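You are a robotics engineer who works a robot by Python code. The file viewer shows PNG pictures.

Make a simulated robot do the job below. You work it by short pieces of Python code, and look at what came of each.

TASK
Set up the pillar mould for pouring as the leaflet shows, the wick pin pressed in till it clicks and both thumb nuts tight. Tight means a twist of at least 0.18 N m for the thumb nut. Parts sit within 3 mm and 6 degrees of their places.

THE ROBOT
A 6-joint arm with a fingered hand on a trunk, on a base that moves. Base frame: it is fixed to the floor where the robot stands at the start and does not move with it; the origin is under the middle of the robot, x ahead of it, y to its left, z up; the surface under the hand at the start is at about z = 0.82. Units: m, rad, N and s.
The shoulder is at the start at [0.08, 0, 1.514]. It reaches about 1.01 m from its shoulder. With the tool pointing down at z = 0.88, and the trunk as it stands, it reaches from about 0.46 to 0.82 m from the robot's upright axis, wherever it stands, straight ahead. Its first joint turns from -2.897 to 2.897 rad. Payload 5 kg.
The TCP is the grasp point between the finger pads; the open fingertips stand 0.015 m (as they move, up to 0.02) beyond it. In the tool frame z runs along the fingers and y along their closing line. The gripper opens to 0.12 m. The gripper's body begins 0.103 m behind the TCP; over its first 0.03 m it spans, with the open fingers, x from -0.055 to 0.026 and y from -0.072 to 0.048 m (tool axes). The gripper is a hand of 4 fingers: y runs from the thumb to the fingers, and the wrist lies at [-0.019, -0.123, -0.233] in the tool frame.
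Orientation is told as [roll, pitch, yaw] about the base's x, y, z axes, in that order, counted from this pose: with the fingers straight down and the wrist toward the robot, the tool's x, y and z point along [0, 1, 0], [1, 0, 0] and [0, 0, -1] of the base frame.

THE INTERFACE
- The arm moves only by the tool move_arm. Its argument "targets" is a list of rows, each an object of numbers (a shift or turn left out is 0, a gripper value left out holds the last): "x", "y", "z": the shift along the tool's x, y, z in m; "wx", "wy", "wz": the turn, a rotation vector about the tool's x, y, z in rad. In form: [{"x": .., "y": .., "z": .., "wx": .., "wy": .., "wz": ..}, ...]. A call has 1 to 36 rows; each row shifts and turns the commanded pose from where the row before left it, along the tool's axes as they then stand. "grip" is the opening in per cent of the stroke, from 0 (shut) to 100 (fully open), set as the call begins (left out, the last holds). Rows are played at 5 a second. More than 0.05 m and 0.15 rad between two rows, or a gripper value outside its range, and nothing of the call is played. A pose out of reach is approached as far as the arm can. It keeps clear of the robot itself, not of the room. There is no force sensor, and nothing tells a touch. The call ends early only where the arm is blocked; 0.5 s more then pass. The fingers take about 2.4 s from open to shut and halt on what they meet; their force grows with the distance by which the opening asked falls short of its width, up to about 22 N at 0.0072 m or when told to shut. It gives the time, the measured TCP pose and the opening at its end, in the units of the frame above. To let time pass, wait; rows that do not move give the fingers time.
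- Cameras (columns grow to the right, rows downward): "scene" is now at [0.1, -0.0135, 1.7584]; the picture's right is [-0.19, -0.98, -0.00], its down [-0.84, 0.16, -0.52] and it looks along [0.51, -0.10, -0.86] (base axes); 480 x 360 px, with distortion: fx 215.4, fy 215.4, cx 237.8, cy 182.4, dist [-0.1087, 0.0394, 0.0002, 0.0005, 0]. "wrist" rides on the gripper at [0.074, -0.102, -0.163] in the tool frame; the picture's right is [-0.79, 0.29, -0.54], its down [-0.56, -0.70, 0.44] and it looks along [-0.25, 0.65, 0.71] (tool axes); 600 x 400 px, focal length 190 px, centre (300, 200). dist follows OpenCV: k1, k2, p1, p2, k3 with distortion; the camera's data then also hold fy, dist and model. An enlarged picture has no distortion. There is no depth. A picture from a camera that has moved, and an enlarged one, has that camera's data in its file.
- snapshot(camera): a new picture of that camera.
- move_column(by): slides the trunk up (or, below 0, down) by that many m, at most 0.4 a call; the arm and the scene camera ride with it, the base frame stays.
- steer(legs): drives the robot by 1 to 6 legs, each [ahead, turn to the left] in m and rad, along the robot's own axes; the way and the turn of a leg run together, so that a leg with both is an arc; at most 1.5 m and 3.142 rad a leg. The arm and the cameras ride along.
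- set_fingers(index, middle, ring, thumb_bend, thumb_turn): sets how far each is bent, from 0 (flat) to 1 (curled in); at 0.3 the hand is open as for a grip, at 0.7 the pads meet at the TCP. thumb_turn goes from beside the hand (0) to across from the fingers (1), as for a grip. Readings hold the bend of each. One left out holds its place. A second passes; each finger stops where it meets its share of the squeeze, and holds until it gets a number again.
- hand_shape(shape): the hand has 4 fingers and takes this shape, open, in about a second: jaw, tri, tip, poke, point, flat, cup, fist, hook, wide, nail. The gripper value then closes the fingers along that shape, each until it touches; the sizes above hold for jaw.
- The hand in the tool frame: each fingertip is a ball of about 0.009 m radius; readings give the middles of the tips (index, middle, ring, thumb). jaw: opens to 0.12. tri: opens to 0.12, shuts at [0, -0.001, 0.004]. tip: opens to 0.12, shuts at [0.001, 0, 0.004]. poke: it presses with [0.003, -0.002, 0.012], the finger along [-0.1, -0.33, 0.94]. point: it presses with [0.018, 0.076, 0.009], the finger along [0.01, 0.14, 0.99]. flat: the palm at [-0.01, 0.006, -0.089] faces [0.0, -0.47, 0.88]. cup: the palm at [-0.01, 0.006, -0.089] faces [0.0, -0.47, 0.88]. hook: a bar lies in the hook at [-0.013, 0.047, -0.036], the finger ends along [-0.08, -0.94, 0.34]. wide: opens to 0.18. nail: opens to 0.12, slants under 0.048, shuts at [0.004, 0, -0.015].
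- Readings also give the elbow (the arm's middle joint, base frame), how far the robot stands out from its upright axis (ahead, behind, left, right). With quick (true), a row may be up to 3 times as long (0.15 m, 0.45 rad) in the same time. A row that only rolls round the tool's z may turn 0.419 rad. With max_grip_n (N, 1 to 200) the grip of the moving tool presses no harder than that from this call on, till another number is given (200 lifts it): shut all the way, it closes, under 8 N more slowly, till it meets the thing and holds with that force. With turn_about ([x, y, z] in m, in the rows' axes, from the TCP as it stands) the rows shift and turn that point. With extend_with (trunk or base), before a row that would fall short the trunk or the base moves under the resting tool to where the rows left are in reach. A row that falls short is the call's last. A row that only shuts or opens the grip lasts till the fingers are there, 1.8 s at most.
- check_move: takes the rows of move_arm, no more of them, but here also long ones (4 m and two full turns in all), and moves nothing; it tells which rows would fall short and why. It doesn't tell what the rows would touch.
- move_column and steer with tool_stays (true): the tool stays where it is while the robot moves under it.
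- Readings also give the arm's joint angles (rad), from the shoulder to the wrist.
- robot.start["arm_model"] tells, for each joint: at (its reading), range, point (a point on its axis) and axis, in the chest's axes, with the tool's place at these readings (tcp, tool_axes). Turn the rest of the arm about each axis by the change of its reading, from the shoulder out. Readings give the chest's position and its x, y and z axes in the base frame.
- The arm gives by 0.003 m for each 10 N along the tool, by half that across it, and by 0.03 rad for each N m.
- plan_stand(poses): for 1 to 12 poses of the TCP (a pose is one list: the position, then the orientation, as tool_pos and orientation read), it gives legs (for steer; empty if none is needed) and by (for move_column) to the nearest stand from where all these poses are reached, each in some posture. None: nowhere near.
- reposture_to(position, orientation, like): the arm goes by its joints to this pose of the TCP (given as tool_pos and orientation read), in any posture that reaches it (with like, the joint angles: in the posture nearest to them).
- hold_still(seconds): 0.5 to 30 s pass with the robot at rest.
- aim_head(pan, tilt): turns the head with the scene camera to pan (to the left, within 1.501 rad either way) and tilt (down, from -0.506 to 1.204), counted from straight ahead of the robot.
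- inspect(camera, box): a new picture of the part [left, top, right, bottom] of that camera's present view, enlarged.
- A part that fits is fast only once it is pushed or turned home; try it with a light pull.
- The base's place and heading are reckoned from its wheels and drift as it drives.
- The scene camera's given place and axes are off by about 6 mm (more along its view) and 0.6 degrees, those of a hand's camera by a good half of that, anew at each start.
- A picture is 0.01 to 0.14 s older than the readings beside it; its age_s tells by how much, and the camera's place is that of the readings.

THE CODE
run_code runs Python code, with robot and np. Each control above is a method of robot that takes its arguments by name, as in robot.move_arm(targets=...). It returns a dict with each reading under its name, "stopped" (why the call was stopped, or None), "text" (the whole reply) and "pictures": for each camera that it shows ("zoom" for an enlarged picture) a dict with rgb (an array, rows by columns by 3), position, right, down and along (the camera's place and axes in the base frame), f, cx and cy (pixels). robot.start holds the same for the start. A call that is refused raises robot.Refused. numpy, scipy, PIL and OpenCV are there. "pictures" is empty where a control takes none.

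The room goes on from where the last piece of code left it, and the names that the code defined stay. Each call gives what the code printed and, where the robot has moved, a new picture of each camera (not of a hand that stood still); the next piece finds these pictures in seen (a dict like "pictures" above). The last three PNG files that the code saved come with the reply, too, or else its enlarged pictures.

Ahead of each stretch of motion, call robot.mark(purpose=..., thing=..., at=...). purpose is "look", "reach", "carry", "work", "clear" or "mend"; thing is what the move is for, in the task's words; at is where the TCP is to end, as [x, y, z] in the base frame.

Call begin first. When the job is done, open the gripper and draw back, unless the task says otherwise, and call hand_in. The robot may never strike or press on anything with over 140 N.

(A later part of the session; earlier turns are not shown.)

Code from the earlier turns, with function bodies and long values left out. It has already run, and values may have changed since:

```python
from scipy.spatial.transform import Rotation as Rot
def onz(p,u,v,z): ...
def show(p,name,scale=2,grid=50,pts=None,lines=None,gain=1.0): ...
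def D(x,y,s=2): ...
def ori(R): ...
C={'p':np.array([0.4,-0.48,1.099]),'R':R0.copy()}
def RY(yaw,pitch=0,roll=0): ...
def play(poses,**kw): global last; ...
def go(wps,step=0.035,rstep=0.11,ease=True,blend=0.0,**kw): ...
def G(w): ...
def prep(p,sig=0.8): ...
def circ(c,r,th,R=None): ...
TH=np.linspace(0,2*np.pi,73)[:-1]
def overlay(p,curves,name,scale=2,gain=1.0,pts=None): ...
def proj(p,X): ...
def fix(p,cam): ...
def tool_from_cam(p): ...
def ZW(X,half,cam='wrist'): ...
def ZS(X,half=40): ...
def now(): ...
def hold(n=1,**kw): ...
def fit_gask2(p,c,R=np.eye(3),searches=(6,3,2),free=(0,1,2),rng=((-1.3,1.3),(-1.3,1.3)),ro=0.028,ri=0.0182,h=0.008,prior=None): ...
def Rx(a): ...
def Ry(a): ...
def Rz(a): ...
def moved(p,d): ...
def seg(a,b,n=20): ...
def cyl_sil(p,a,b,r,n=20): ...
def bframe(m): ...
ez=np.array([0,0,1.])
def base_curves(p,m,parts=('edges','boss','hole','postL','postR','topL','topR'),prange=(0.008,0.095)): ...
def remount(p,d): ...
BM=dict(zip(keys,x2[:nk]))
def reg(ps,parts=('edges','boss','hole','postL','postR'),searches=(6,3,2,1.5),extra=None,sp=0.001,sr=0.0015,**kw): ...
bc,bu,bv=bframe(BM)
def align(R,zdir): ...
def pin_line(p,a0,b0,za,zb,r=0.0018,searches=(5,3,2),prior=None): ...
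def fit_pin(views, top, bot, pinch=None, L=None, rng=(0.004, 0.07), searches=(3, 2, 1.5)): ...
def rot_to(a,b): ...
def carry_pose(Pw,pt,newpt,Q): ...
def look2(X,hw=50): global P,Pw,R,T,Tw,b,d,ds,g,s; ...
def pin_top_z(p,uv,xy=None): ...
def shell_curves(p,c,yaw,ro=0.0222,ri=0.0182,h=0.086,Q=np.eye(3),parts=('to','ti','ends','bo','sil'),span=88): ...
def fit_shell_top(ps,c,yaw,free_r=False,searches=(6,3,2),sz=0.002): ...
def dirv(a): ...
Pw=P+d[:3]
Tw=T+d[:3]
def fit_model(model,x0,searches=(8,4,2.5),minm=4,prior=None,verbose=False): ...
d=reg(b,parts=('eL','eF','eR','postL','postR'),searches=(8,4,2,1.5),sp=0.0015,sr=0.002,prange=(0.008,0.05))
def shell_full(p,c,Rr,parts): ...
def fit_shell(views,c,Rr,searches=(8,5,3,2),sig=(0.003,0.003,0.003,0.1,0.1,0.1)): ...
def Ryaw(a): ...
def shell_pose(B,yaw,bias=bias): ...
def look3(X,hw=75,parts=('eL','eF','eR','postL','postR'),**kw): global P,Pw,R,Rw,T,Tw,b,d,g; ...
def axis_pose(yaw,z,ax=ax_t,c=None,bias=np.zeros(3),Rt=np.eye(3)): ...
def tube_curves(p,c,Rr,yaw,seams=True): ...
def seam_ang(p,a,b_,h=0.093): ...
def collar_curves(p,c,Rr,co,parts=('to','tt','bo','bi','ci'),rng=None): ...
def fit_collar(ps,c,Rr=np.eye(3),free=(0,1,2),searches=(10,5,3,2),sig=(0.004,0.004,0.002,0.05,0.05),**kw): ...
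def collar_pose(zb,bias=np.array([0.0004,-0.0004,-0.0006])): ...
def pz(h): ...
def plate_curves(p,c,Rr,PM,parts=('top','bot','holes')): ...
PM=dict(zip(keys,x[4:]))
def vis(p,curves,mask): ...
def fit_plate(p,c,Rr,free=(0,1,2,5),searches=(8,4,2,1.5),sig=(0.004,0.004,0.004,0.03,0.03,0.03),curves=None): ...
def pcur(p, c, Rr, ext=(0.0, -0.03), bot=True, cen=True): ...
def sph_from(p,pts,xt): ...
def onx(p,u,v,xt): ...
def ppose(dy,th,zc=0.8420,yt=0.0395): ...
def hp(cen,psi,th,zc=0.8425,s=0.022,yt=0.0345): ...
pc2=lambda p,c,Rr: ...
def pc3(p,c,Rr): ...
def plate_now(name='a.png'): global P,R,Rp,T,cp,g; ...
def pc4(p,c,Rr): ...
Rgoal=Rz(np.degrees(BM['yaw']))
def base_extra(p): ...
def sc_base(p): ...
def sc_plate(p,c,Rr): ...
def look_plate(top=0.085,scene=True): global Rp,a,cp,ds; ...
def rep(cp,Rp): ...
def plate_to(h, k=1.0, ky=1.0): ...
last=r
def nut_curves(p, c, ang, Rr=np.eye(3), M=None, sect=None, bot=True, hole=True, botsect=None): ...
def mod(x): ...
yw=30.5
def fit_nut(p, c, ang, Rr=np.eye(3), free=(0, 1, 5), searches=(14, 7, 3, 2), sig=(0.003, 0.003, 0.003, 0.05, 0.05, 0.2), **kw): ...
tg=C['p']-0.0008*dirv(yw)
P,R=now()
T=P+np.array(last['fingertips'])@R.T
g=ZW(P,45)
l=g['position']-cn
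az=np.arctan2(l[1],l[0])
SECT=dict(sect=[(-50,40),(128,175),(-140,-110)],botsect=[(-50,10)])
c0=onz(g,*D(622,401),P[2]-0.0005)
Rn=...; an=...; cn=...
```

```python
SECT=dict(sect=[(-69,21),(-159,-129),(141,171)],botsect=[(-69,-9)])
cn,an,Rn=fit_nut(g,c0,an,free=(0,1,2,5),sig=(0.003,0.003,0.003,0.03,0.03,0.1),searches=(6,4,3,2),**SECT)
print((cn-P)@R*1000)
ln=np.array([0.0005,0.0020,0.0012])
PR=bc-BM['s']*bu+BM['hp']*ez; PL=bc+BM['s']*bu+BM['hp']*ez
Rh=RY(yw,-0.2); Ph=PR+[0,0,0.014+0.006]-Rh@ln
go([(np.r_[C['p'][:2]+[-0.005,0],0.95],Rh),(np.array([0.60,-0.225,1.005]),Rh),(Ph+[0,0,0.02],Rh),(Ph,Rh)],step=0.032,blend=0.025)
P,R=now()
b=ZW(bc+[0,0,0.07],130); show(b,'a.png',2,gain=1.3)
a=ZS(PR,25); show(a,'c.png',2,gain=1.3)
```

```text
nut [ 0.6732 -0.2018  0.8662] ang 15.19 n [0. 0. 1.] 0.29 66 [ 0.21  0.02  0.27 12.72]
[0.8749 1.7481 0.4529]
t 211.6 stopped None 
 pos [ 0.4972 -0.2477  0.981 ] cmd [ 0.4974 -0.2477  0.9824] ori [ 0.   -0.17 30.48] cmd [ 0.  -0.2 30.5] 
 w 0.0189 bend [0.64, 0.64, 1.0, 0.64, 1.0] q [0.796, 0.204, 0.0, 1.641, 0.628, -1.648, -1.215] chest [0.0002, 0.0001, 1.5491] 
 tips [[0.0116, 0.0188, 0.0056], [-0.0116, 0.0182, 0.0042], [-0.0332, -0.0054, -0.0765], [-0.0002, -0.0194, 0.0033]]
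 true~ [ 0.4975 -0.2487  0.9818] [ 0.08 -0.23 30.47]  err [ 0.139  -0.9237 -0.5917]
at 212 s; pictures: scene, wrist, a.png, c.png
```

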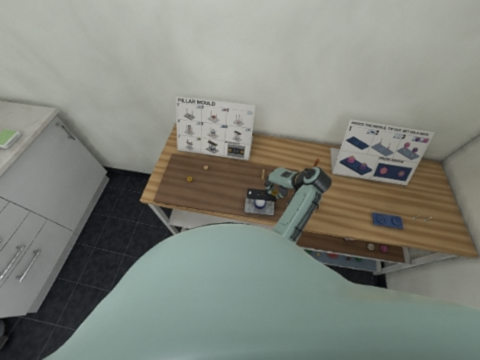

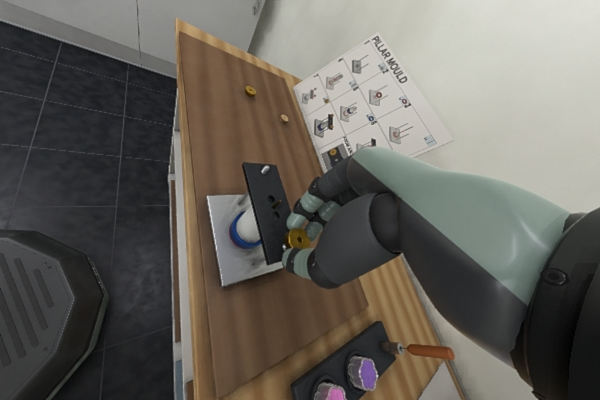

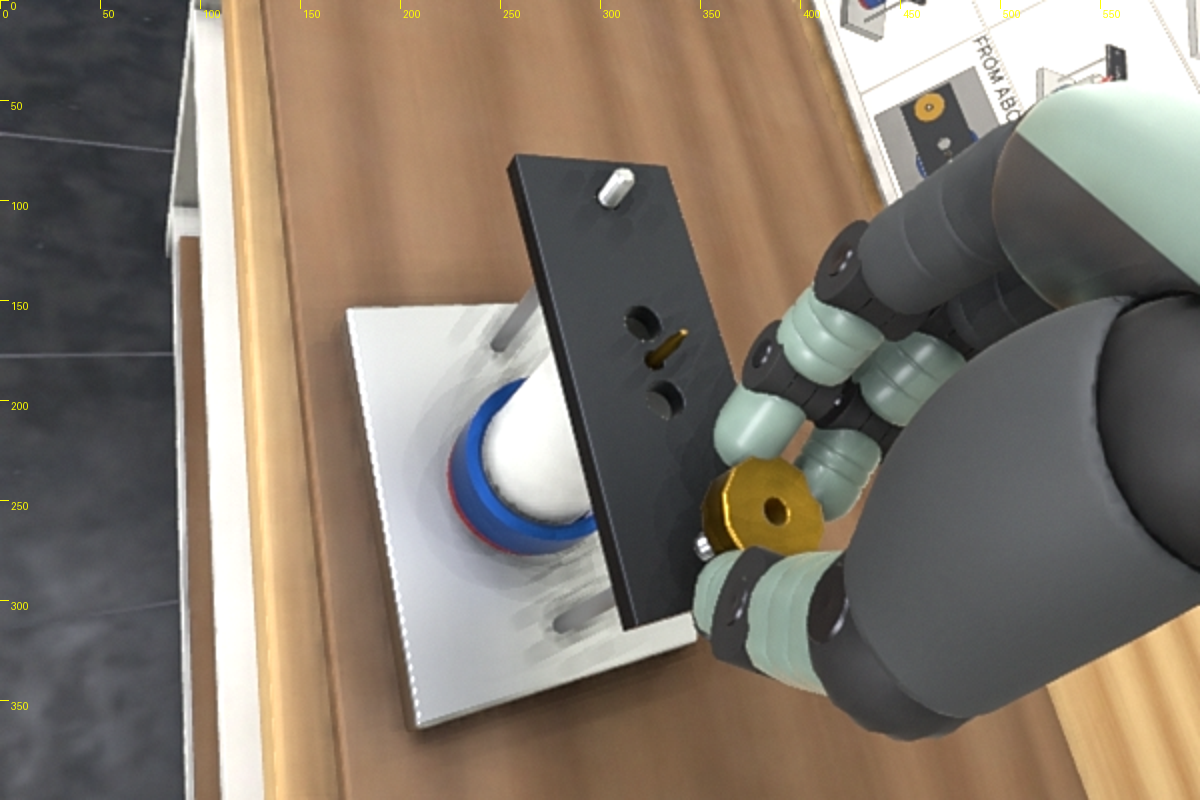

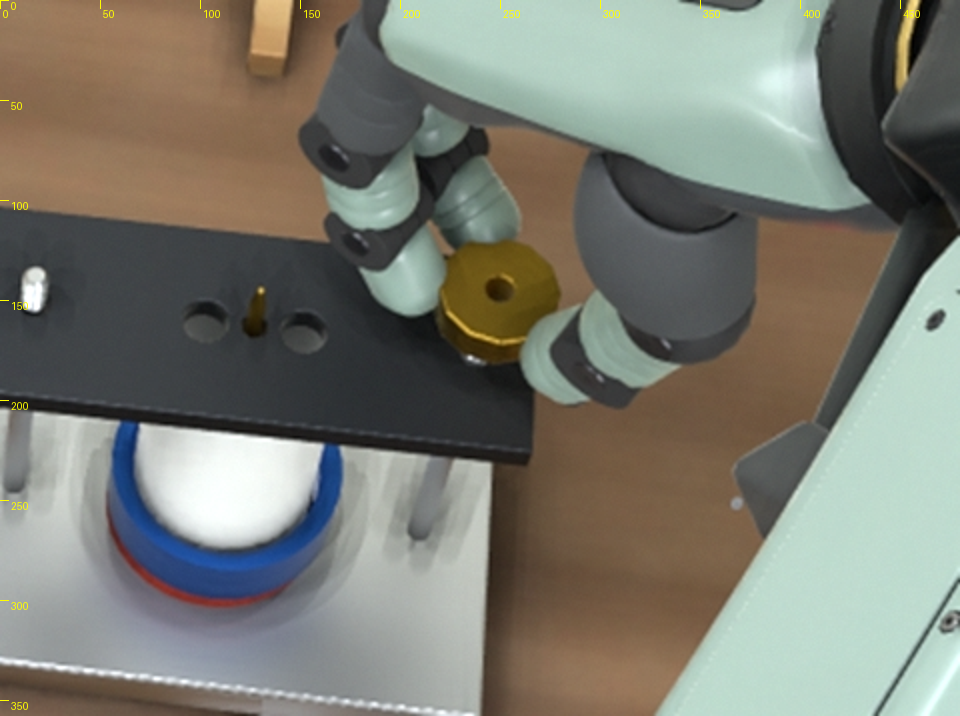

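```python
import cv2
HM=np.zeros((400,600),np.uint8)
cv2.fillPoly(HM,[np.array([(283,228),(288,205),(305,186),(322,168),(350,150),(365,142),(420,150),(520,196),(570,210),(600,200),(600,400),(530,400),(508,367),(438,327),(400,260),(380,275),(330,294),(298,296),(274,280),(278,252)],np.int32)],1)
HM=cv2.dilate(HM,np.ones((5,5),np.uint8))
TPc=np.r_[bc[:2],bc[2]+0.1006]; TPR=Rgoal.copy()
NUTS={}   # nuts that sit on the posts: name -> top centre
def occluded(o,X,top=False):
    bad=np.zeros(len(X),bool); dvec=o-X
    if not top:
        for zz in (TPc[2],TPc[2]-0.0076):
            s=(zz-X[:,2])/dvec[:,2]; Y=(X+s[:,None]*dvec-TPc)@TPR
            bad|=(s>0)&(abs(Y[:,0])<PM['a']+0.002)&(abs(Y[:,1])<PM['b']+0.002)
        for zz in np.linspace(0.003,0.09,20):
            s=(bc[2]+zz-X[:,2])/dvec[:,2]; Y=X+s[:,None]*dvec-bc
            bad|=(s>0)&(np.hypot(Y[:,0],Y[:,1])<(0.031 if zz<0.028 else 0.024))
    for c in NUTS.values():
        for zz in (0,-0.005,-0.0105):
            s=(c[2]+zz-X[:,2])/dvec[:,2]; Y=X+s[:,None]*dvec-c
            bad|=(s>0)&(np.hypot(Y[:,0],Y[:,1])<0.0155)
    return bad
def handmask(wv,X):
    uv=proj(wv,X).round().astype(int); ok=(uv[:,0]>=0)&(uv[:,0]<600)&(uv[:,1]>=0)&(uv[:,1]<400)
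    bad=~ok; bad[ok]=HM[uv[ok,1],uv[ok,0]]>0; return bad
def split(X,bad):
    out=[];cur=[]
    for x_,b_ in zip(X,bad):
        if b_:
            if len(cur)>3: out.append(np.array(cur))
            cur=[]
        else: cur.append(x_)
    if len(cur)>3: out.append(np.array(cur))
    return out
def mould_curves(p,mask=None,base=True,plate=True):
    o=np.array(p['position']); out=[]
    mk=(lambda X:np.zeros(len(X),bool)) if mask is None else mask
    if base:
        for X in base_curves(p,BM,('edges','postL','postR'),prange=(0.006,0.088)): out+=split(X,occluded(o,X)|mk(X))
        for nm,c in (('L',PL),('R',PR)):
            if nm not in NUTS: X=circ(c,BM['rt'],TH[::4]); out+=split(X,occluded(o,X,True)|mk(X))
    if plate:
        for X in plate_curves(p,TPc,TPR,PM,('top','bot','pA','pB')): out+=split(X,occluded(o,X,True)|mk(X))
    return out
def regc(p,cv,searches=(8,4,2,1.5),sp=0.0015,sr=0.002):
    prep(p)
    x,e,n=fit_model(lambda x:[(q,X,None,0) for q in [moved(p,x)] for X in cv],np.zeros(6),searches,minm=3,prior=(np.zeros(6),np.array([sp]*3+[sr]*3)))
    print(' reg',(x*1000).round(2),round(e,2),n); return x
def wlook(X,hw=40,plate=True,pic='b.png'):
    global P,R,T,g,d,Pw,Tw,b,Rw,wv,cvs
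    wv=robot.snapshot(camera='wrist')['pictures']['wrist']; P,R=tool_from_cam(wv); wv=fix(wv,'wrist')
    b=ZW(bc+[0,0,0.07],120); cvs=mould_curves(b,lambda X:handmask(wv,X),plate=plate)
    d=regc(b,cvs); b=moved(b,d); g=moved(ZW(X,hw),d)
    Q=Rot.from_rotvec(d[3:]).as_matrix(); Rw=Q@R; c=b['position']; Pw=c+Q@(P+d[:3]-c); Tw=Pw+np.array(last['fingertips'])@Rw.T
    print(' Pw-cmd',((Pw-C['p'])*1000).round(2),'ori',np.degrees(ori(Rw)).round(2))
    if pic: overlay(b,cvs,pic,gain=1.4)
wlook(C['p'],45,plate=False)
pcv=lambda p,c,Rr:[c+l@Rr.T for l in Lp]
Lp=[(X-TPc)@TPR for X in mould_curves(b,lambda X:handmask(wv,X),base=False)]
TPc,TPR=fit_plate(b,TPc,TPR,free=(0,1,2,3,4,5),searches=(5,3,2,1.5),curves=pcv); print((TPc-bc)*1000)
wlook(C['p'],45)
cn,an,Rn=fit_nut(g,Pw+Rw@np.array([0.0008,0.0017,0.0005]),an,free=(0,1,2,5),sig=(0.003,0.003,0.003,0.03,0.03,0.1),searches=(6,4,3,2),**SECT)
print('in tool',(cn-Pw)@Rw*1000,'rel post',(cn-PR)*1000)
overlay(g,fit_nut.cv+[circ(PR,0.003,TH),circ(PR-0.0123*ez,0.003,TH)],'a.png',gain=1.4)
a=ZS(bc+[0,-0.01,0.07],36)
def scmask(X):
    uv=proj(a,X); h=proj(a,np.array([C['p']]))[0]; return (uv[:,0]>h[0]-50)&(uv[:,1]<h[1]+45)
cs=mould_curves(a,scmask); ds=regc(a,cs,sp=0.002); a=moved(a,ds); a2=moved(ZS(C['p'],10),ds)
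overlay(a2,nut_curves(a2,cn,an),'c.png',gain=1.4)
```

```text
reg [-0.3   0.22 -1.75  1.42  0.21 -1.61] 0.15 119
 Pw-cmd [-0.21 -0.67 -2.38] ori [ 0.15 -0.26 30.38]
 plate [ 0.5149 -0.1967  0.9475] yaw 72.45 n [-0.0095  0.0003  1.    ] 0.25 143 [0.36 0.15 0.53 3.8  4.57 2.18]
[ 0.2724  0.3549 99.1577]
 reg [-0.22  0.33 -1.76  1.17  0.41 -1.73] 0.21 265
 Pw-cmd [-0.17 -0.62 -2.42] ori [ 0.15 -0.25 30.37]
 nut [ 0.4983 -0.2467  0.9796] ang 14.61 n [0. 0. 1.] 0.32 66 [ 0.21  0.02  0.27 12.93]
in tool [0.8513 1.7698 0.4258] rel post [-0.5486 -0.4399 18.3606]
 reg [-0.31  5.64 -2.09 -6.25 -1.15  0.14] 0.23 273
at 212 s; pictures: b.png, a.png, c.png
```

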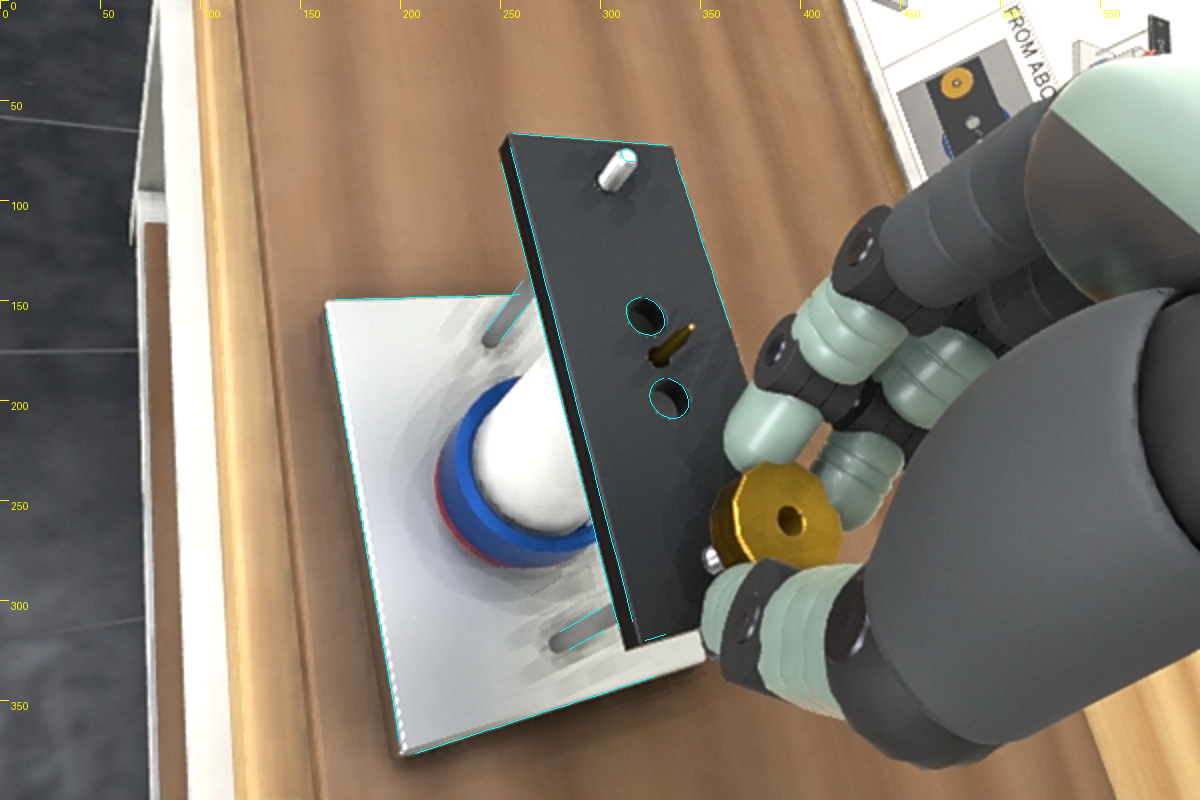

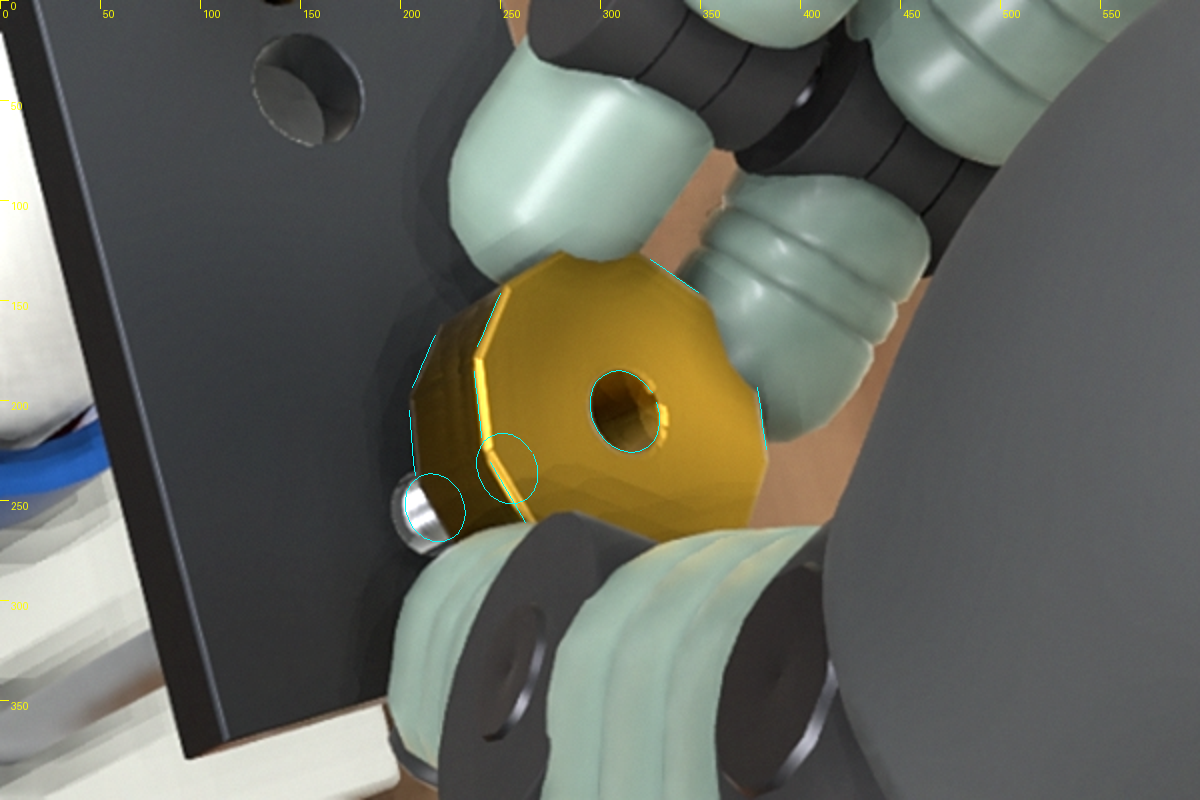

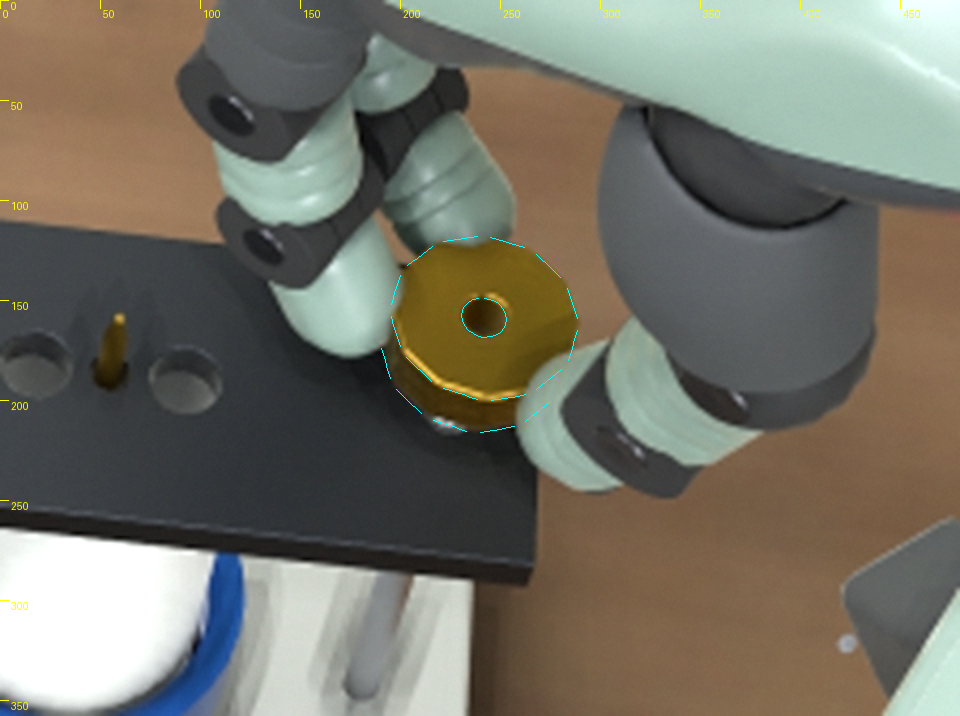

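```python
ln=np.array([0.00085,0.00175,0.00045])
def nut_look(post,free=(0,1,2,5),pic=True):
    global cn,an,Rn
    wlook(C['p'],45,pic=None)
    yawn=np.degrees(ori(Rw))[2]
    a0=np.radians(yawn+ang_in_hand)
    cn,an,Rn=fit_nut(g,Pw+Rw@ln,a0,free=free,sig=(0.003,0.003,0.003,0.03,0.03,0.1),searches=(8,4,3,2),**SECT)
    print(' in tool',((cn-Pw)@Rw*1000).round(2),'rel post',((cn-post)*1000).round(2),'by hand',((Pw+Rw@ln-post)*1000).round(2),'slip',round(np.degrees(an-a0),1))
    if pic: overlay(g,fit_nut.cv+[circ(post,0.003,TH),circ(post-0.0135*ez,0.003,TH)],'a.png',gain=1.4)
ang_in_hand=np.degrees(an)-np.degrees(ori(Rw))[2]
dlt=PR+[0,0,0.0145]-cn
go([(C['p']+dlt,C['R'])],step=0.003)
nut_look(PR)
```

```text
t 212.3 stopped None 
 pos [ 0.4975 -0.2476  0.9782] cmd [ 0.498  -0.2473  0.9786] ori [ 0.   -0.17 30.48] cmd [ 0.  -0.2 30.5] 
 w 0.0188 bend [0.63, 0.64, 1.0, 0.64, 1.0] q [0.794, 0.204, 0.0, 1.632, 0.627, -1.639, -1.218] chest [0.0001, 0.0003, 1.5491] 
 tips [[0.0117, 0.019, 0.0057], [-0.0116, 0.0182, 0.0042], [-0.0332, -0.0054, -0.0765], [0.0004, -0.0189, 0.0025]]
 reg [-0.19  1.89 -0.62  1.11 -0.64 -1.41] 0.21 261
 Pw-cmd [-0.2  -0.61 -1.63] ori [ 0.14 -0.24 30.38]
 nut [ 0.4988 -0.2462  0.9766] ang 14.42 n [0. 0. 1.] 0.31 66 [ 0.19  0.02  0.25 11.39]
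 in tool [0.92 1.77 0.37] rel post [-0.06  0.07 15.35] by hand [-0.04 -0.   15.26] slip -0.2
at 212 s; pictures: scene, wrist, a.png
```

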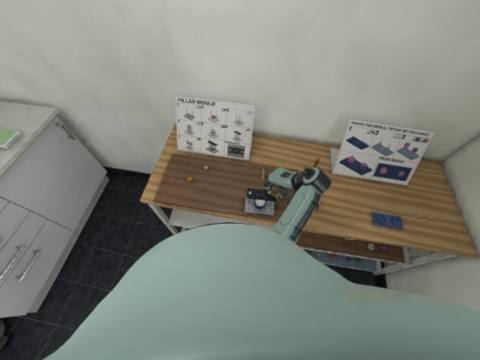

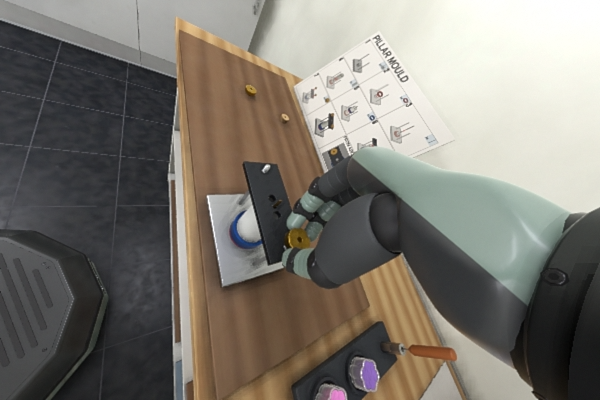

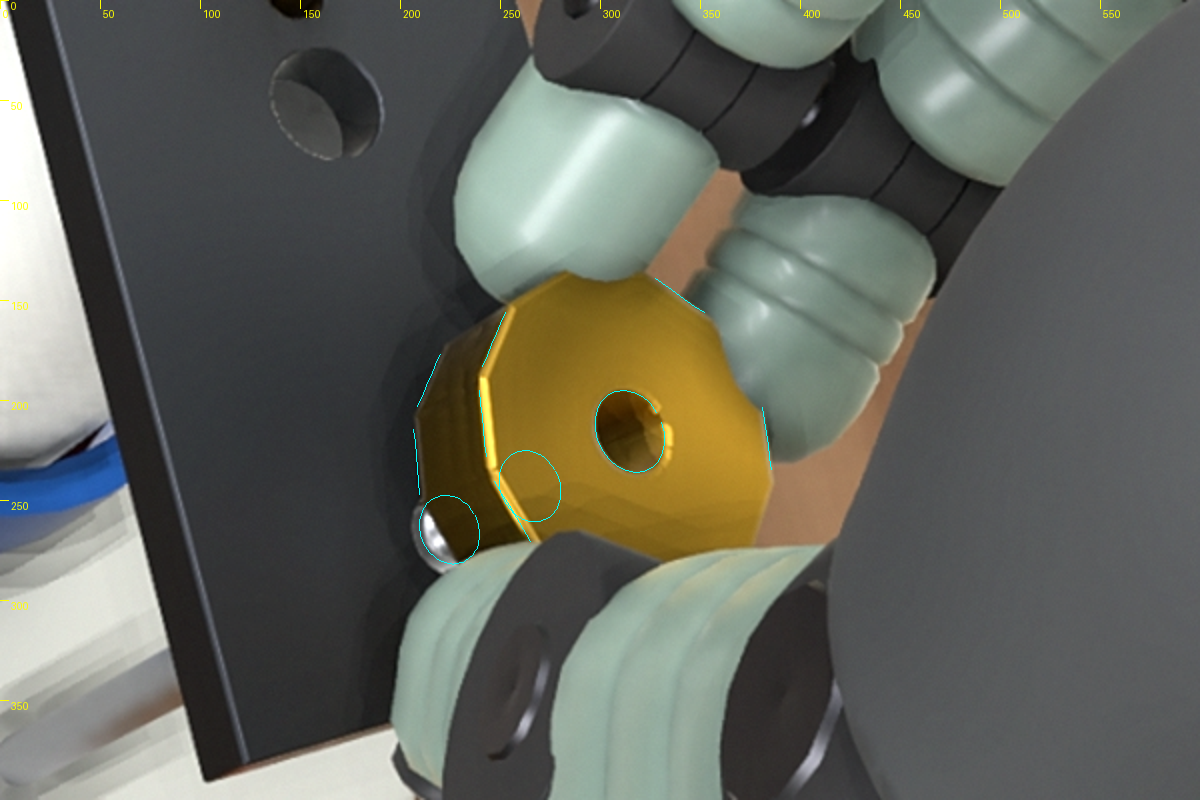

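```python
go([(C['p']-[0,0,0.005],C['R'])],step=0.002)
nut_look(PR)
```

```text
t 213.4 stopped None 
 pos [ 0.4987 -0.2468  0.9724] cmd [ 0.498  -0.2473  0.9736] ori [ 0.   -0.17 30.48] cmd [ 0.  -0.2 30.5] 
 w 0.0188 bend [0.63, 0.65, 1.0, 0.64, 1.0] q [0.792, 0.201, 0.0, 1.62, 0.627, -1.625, -1.225] chest [0.0002, 0.0002, 1.5491] 
 tips [[0.0109, 0.0197, 0.0052], [-0.0115, 0.0183, 0.0033], [-0.0332, -0.0054, -0.0765], [0.0004, -0.0189, 0.0025]]
 reg [-0.36  1.29 -0.69  0.86 -1.18 -1.39] 0.2 261
 Pw-cmd [ 0.4   0.01 -1.68] ori [ 0.11 -0.29 30.4 ]
 nut [ 0.4996 -0.2456  0.9713] ang 14.14 n [0. 0. 1.] 0.41 66 [ 0.24  0.03  0.31 14.82]
 in tool [0.83 1.91 0.63] rel post [ 0.7   0.69 10.04] by hand [ 0.55  0.62 10.21] slip -0.5
at 213 s; pictures: scene, wrist, a.png
```

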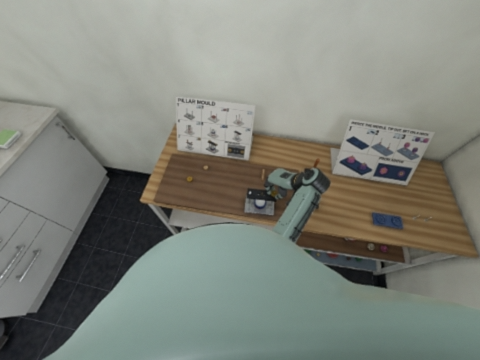

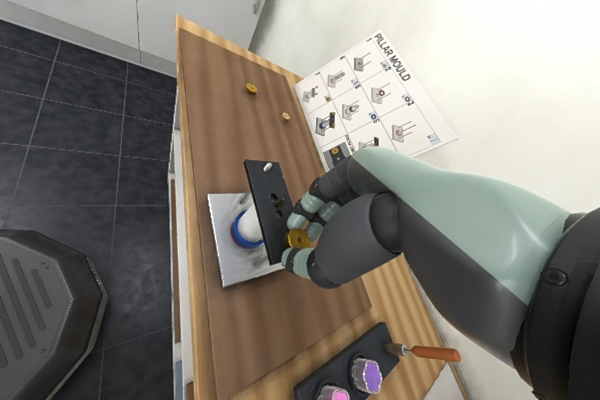

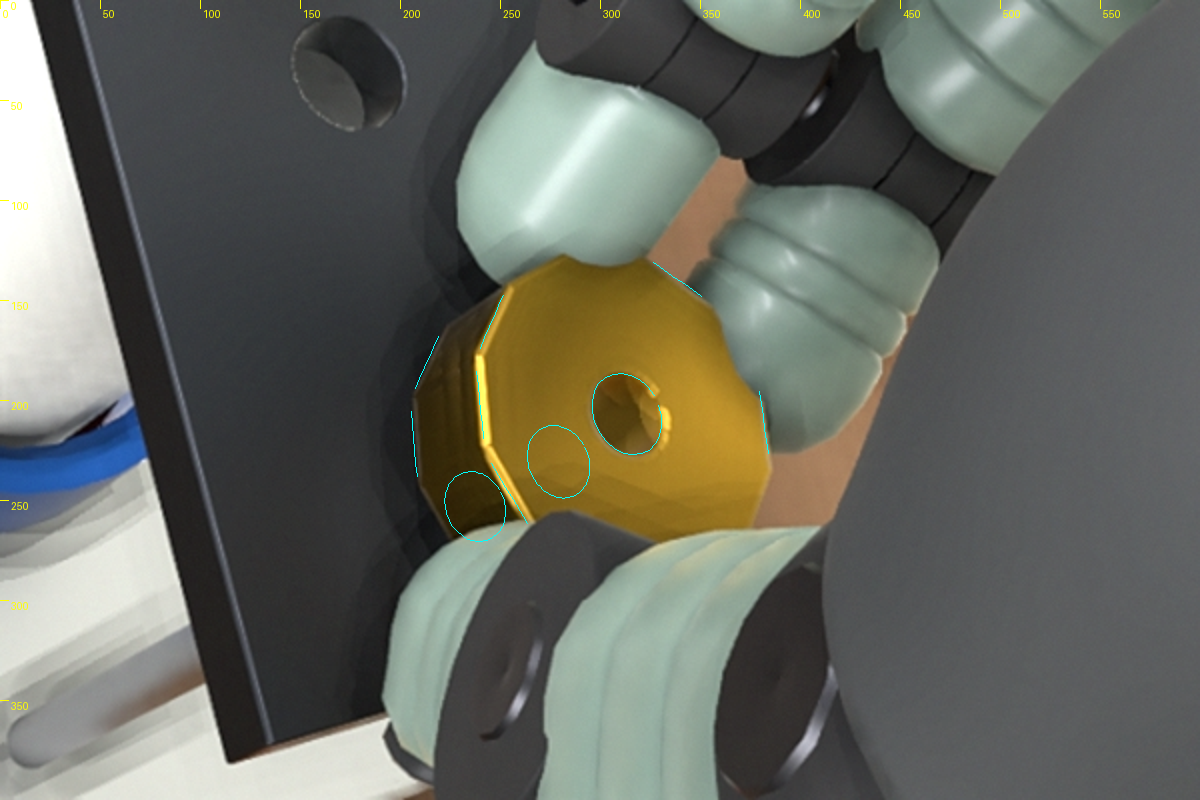

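```python
go([(C['p']+[-0.0005,-0.0005,-0.004],C['R'])],step=0.002)
nut_look(PR)
```

```text
t 214.7 stopped None 
 pos [ 0.4972 -0.2474  0.9682] cmd [ 0.4975 -0.2478  0.9696] ori [-0.11 -0.23 30.6 ] cmd [ 0.  -0.2 30.5] 
 w 0.0188 bend [0.63, 0.65, 1.0, 0.64, 1.0] q [0.794, 0.199, 0.0, 1.613, 0.627, -1.618, -1.232] chest [0.0005, 0.0001, 1.5491] 
 tips [[0.0109, 0.0197, 0.0052], [-0.0115, 0.0183, 0.0033], [-0.0332, -0.0054, -0.0765], [0.0004, -0.0189, 0.0025]]
 reg [-0.01  1.55 -1.12  0.6   0.56 -0.49] 0.22 260
 Pw-cmd [ 0.36  0.36 -1.71] ori [ 0.07 -0.31 30.37]
 nut [ 0.4994 -0.246   0.967 ] ang 14.14 n [0. 0. 1.] 0.58 66 [ 0.24  0.03  0.32 13.97]
 in tool [0.38 2.1  0.87] rel post [0.56 0.24 5.76] by hand [0.02 0.47 6.18] slip -0.5
at 215 s; pictures: scene, wrist, a.png
```

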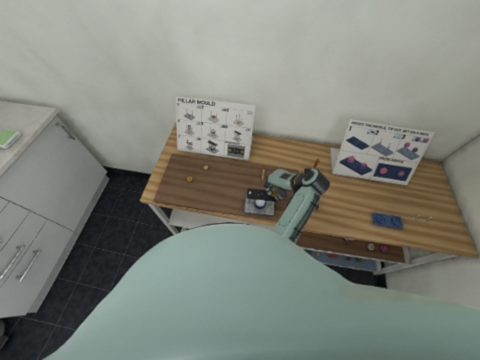

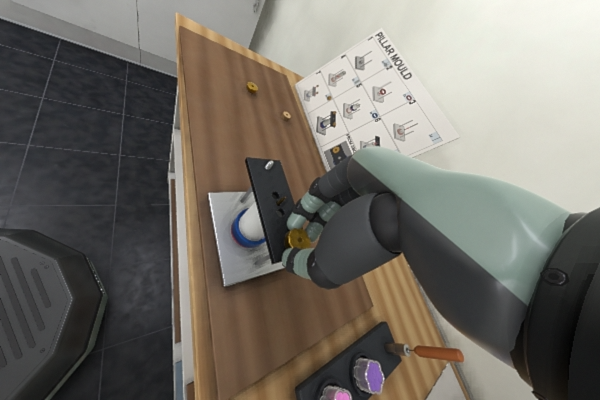

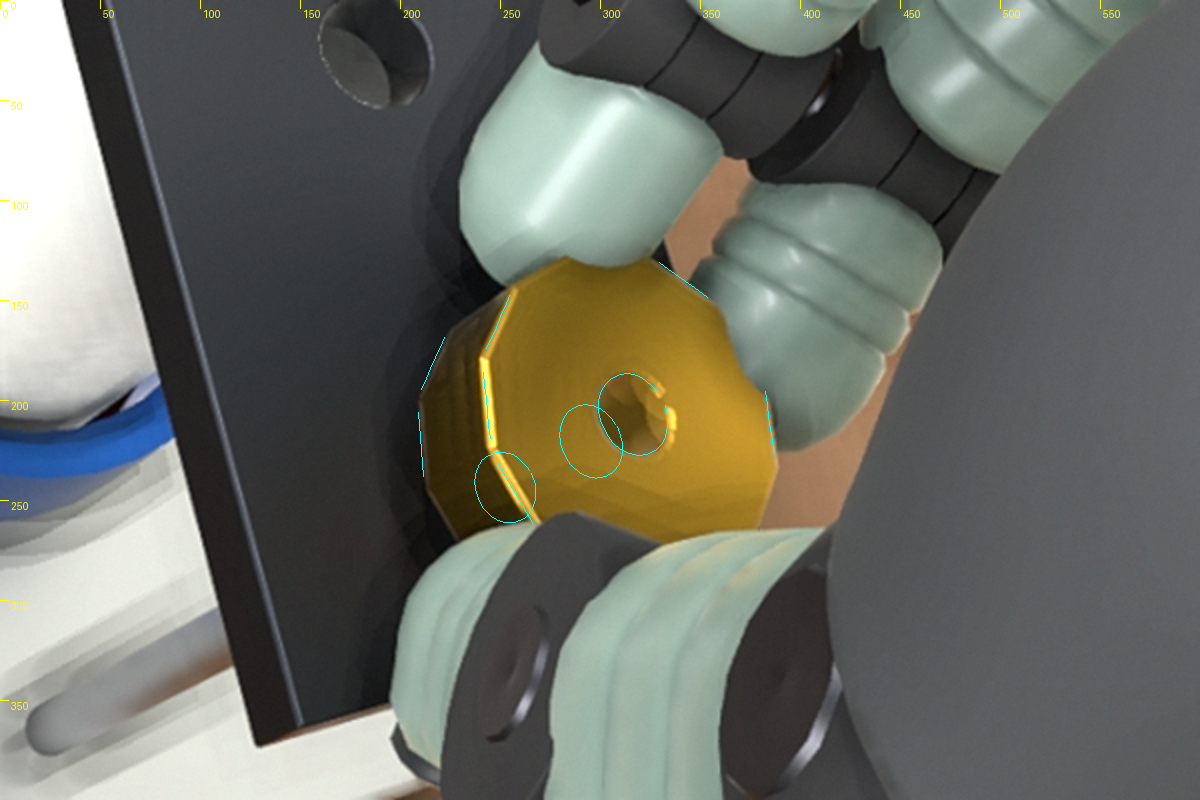

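```python
go([(C['p']+[-0.0003,-0.0002,-0.0035],C['R'])],step=0.002)
nut_look(PR)
```

```text
t 215.5 stopped None 
 pos [ 0.4993 -0.2481  0.9667] cmd [ 0.4972 -0.248   0.9661] ori [-0.06 -0.34 30.31] cmd [ 0.  -0.2 30.5] 
 w 0.0188 bend [0.63, 0.64, 1.0, 0.64, 1.0] q [0.794, 0.199, 0.0, 1.607, 0.628, -1.611, -1.237] chest [0.0001, 0.0004, 1.5492] 
 tips [[0.0109, 0.0197, 0.0052], [-0.0115, 0.0183, 0.0033], [-0.0332, -0.0054, -0.0765], [-0.0001, -0.0184, 0.0026]]
 reg [ 0.58  0.35 -0.59  0.85  0.85 -1.96] 0.24 256
 Pw-cmd [0.92 0.46 0.4 ] ori [-0.01 -0.41 30.35]
 nut [ 0.4989 -0.2463  0.9672] ang 13.07 n [0. 0. 1.] 0.37 66 [ 0.22  0.02  0.27 11.73]
 in tool [ 0.65  1.34 -0.75] rel post [ 0.01 -0.01  6.  ] by hand [0.28 0.37 4.8 ] slip -1.5
at 216 s; pictures: scene, wrist, a.png
```

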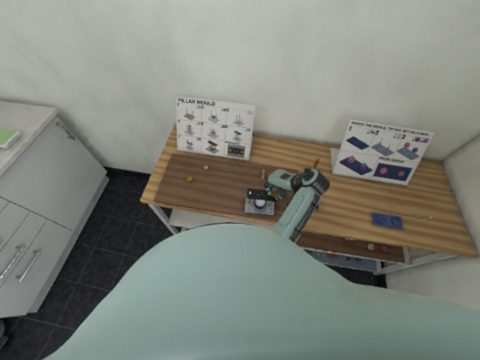

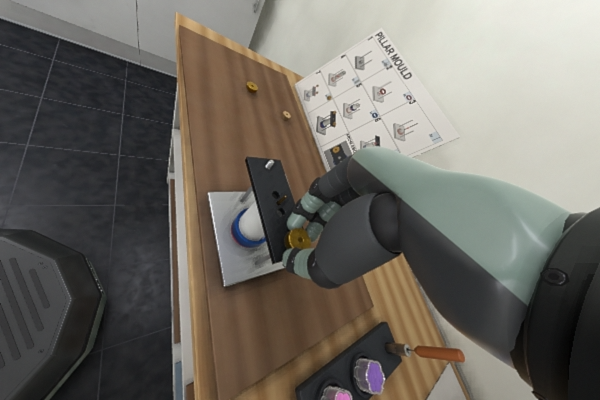

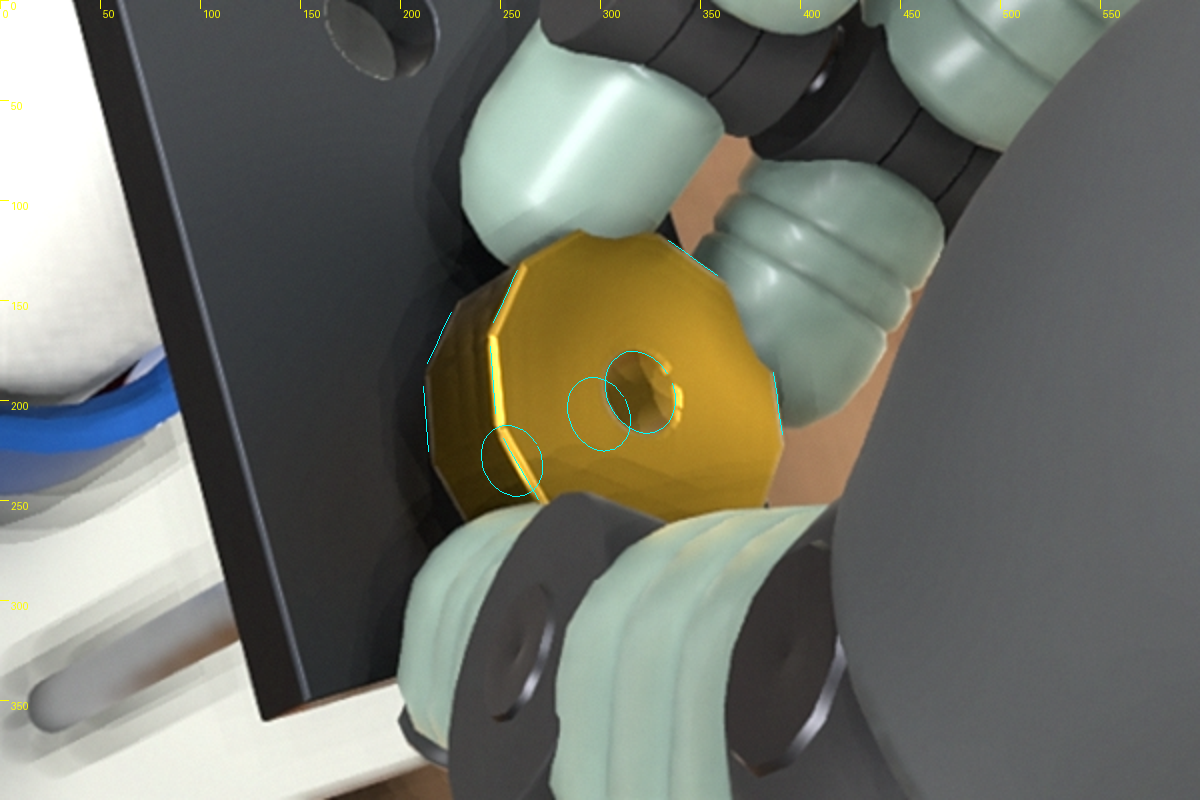

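```python
robot.mark(purpose='work',thing='thumb nut',at=list(C['p']))
ax=np.array([0.0005,0.0015,0.0])
def axis_cmd(post,yaw,z,bias=(0,0)):
    Rr=RY(yaw,-0.1); p=np.r_[post[:2]-np.array(bias),0]-Rr@ax; p[2]=z; return (p,Rr)
def cur_yaw(): return np.degrees(ori(C['R']))[2]
def turn(post,y1,z1,bias1,step=12,**kw):
    y0=cur_yaw(); z0=C['p'][2]; b0=(post-(C['p']+C['R']@ax))[:2]
    n=int(np.ceil(abs(y1-y0)/step+1.1)); w=np.ones(n); w[0]=w[-1]=0.45; u=np.cumsum(w)/w.sum()
    bf=bias1 if callable(bias1) else (lambda y:b0+(np.array(bias1)-b0)*(y-y0)/(y1-y0))
    db=b0-bf(y0)
    return play([axis_cmd(post,y0+(y1-y0)*s,z0+(z1-z0)*s,bf(y0+(y1-y0)*s)+db*max(0,1-3*s)) for s in u],**kw)
print((PR-(C['p']+C['R']@ax))*1000)
HIST=[]
def rec(tag,post): HIST.append((tag,cur_yaw(),C['p'].copy(),Pw.copy(),P.copy(),np.array(last['tool_pos']),cn.copy(),an)); print(' Pw-reading',((Pw-np.array(last['tool_pos']))*1000).round(2),'Pw-raw',((Pw-P)*1000).round(2))
rec('R start',PR)
ln=np.array([0.00065,0.0014,-0.0005]); ang_in_hand=np.degrees(an)-np.degrees(ori(Rw))[2]
turn(PR,-29.5,C['p'][2]+0.0004,(0.0002,-0.0001),step=10)
nut_look(PR); rec('R',PR)
```

```text
[ 0.6858  0.516  -4.8376]
 Pw-reading [-1.22  0.57 -0.24] Pw-raw [ 0.42  0.24 -0.71]
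t 217.5 stopped None 
 pos [ 0.4975 -0.2466  0.9668] cmd [ 0.4971 -0.2459  0.9665] ori [  0.34  -0.23 -29.39] cmd [  0.   -0.1 -29.5] 
 w 0.018 bend [0.63, 0.64, 1.0, 0.64, 1.0] q [0.597, -0.035, 0.0, 1.89, 0.058, -1.21, -0.08] chest [0.0006, 0.0005, 1.5491] 
 tips [[0.0109, 0.0197, 0.0052], [-0.0119, 0.0176, 0.0047], [-0.0332, -0.0054, -0.0765], [-0.0001, -0.0184, 0.0026]]
 reg [ 0.22  1.83  0.49 -4.86  5.58  0.98] 0.24 218
 Pw-cmd [ 0.35 -0.02  0.82] ori [  0.14  -0.14 -29.55]
 nut [ 0.4994 -0.2466  0.9664] ang 15.25 n [0. 0. 1.] 0.39 66 [ 0.11  0.18  0.27 11.64]
 in tool [0.31 2.03 0.84] rel post [ 0.52 -0.35  5.22] by hand [0.14 0.25 6.56] slip 2.1
 Pw-reading [-0.02  0.69  0.48] Pw-raw [-0.56  1.1   0.76]
at 217 s; pictures: scene, wrist, a.png
```

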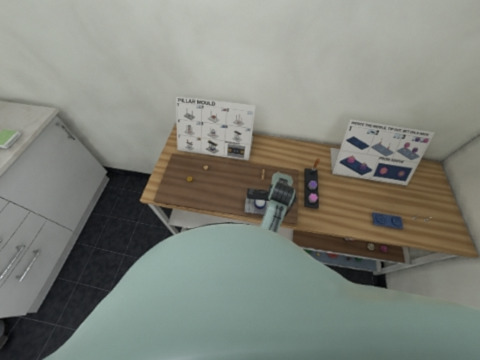

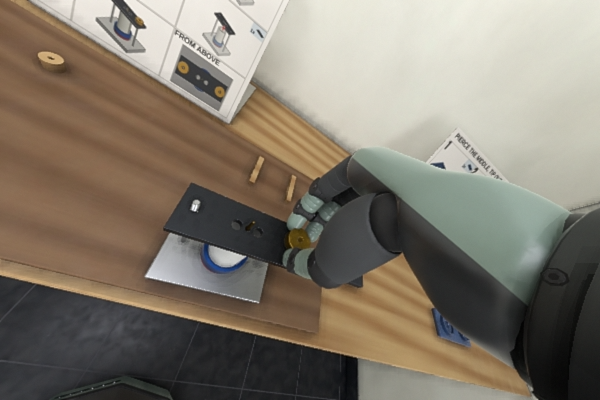

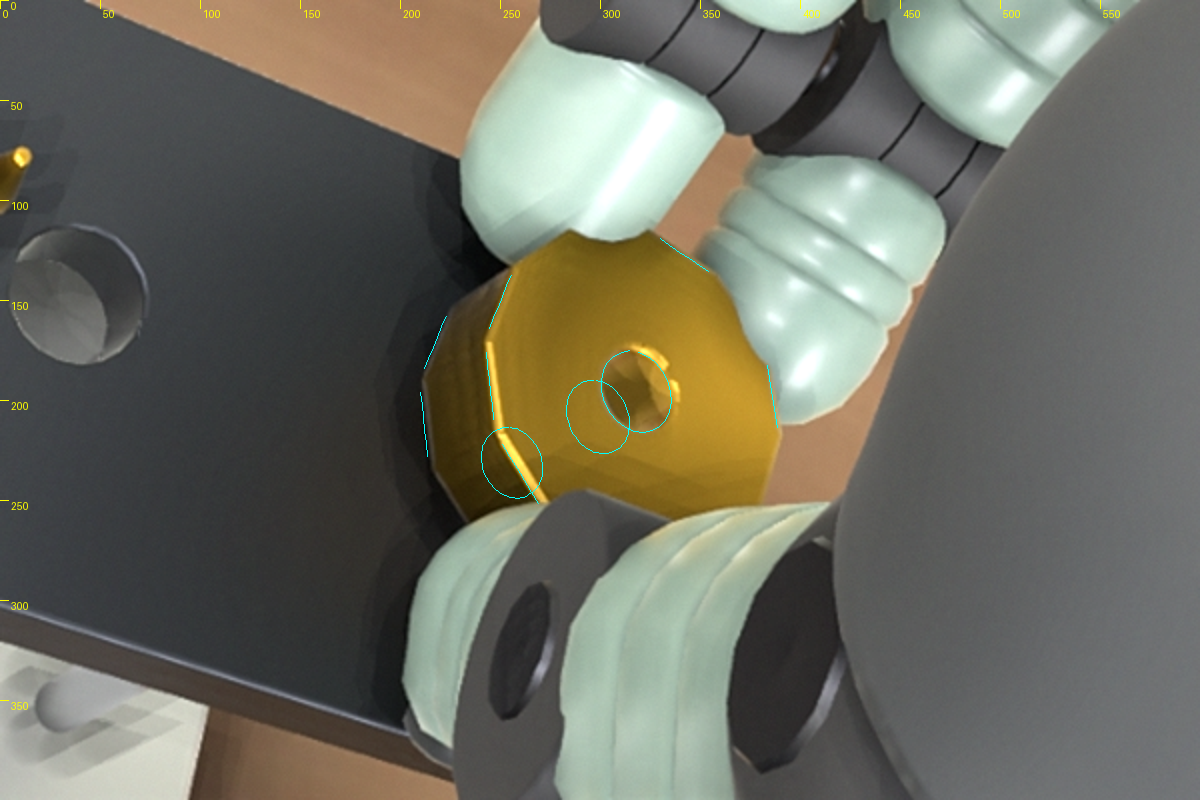

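```python
def nut_on(post,z0,sect=None,pic=True):
    global cn,an,Rn
    wlook(post,45,pic='b.png' if pic else None)
    a0=np.radians(np.degrees(ori(Rw))[2]+ang_in_hand) if sect is None else an
    cn,an,Rn=fit_nut(g,post+[0,0,z0],a0,free=(2,5),sig=(0.003,0.003,0.003,0.03,0.03,0.2),searches=(14,8,4,3,2),**(sect or SECT))
    print(' NUT top over post tip',((cn-post)[2]*1000).round(2),'in tool',((cn-Pw)@Rw*1000).round(2),'slip',round(np.degrees(an-a0),1))
    if pic: overlay(g,fit_nut.cv+[circ(post,0.002,TH)],'a.png',gain=1.4)
nut_on(PR,0.0055,pic=False)
turn(PR,-119.5,C['p'][2]-0.0002,(0.0,0.0),step=11)
nut_on(PR,0.005); rec('R',PR)
```

```text
reg [ 0.23  1.84  0.5  -4.92  5.61  1.01] 0.21 218
 Pw-cmd [ 0.36 -0.02  0.83] ori [  0.14  -0.14 -29.55]
 nut [ 0.4989 -0.2463  0.9671] ang 16.85 n [0. 0. 1.] 0.9 66 [ 0.04 15.14]
 NUT top over post tip 5.92 in tool [0.36 1.4  0.15] slip 3.7
t 219.8 stopped None 
 pos [ 0.501  -0.2449  0.9667] cmd [ 0.4992 -0.2447  0.9663] ori [   0.06   -0.34 -119.81] cmd [   0.    -0.1 -119.5] 
 w 0.018 bend [0.63, 0.64, 1.0, 0.64, 1.0] q [0.267, 0.255, 0.0, 1.529, -0.667, -1.892, 1.642] chest [0.0003, 0.0003, 1.5491] 
 tips [[0.0109, 0.0197, 0.0052], [-0.012, 0.0179, 0.0047], [-0.0332, -0.0054, -0.0765], [0.0003, -0.0191, 0.0039]]
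 reg [0.49 1.85 0.1  1.14 9.28 2.  ] 0.27 172
 Pw-cmd [0.26 0.47 0.89] ori [  -0.34   -0.66 -119.76]
 nut [ 0.4989 -0.2463  0.9662] ang 13.87 n [0. 0. 1.] 0.68 66 [ 0.03 13.13]
 NUT top over post tip 4.98 in tool [0.52 2.02 0.96] slip 0.9
 Pw-reading [-1.56  0.64  0.44] Pw-raw [-0.89  1.8   1.12]
at 220 s; pictures: scene, wrist, b.png, a.png
```

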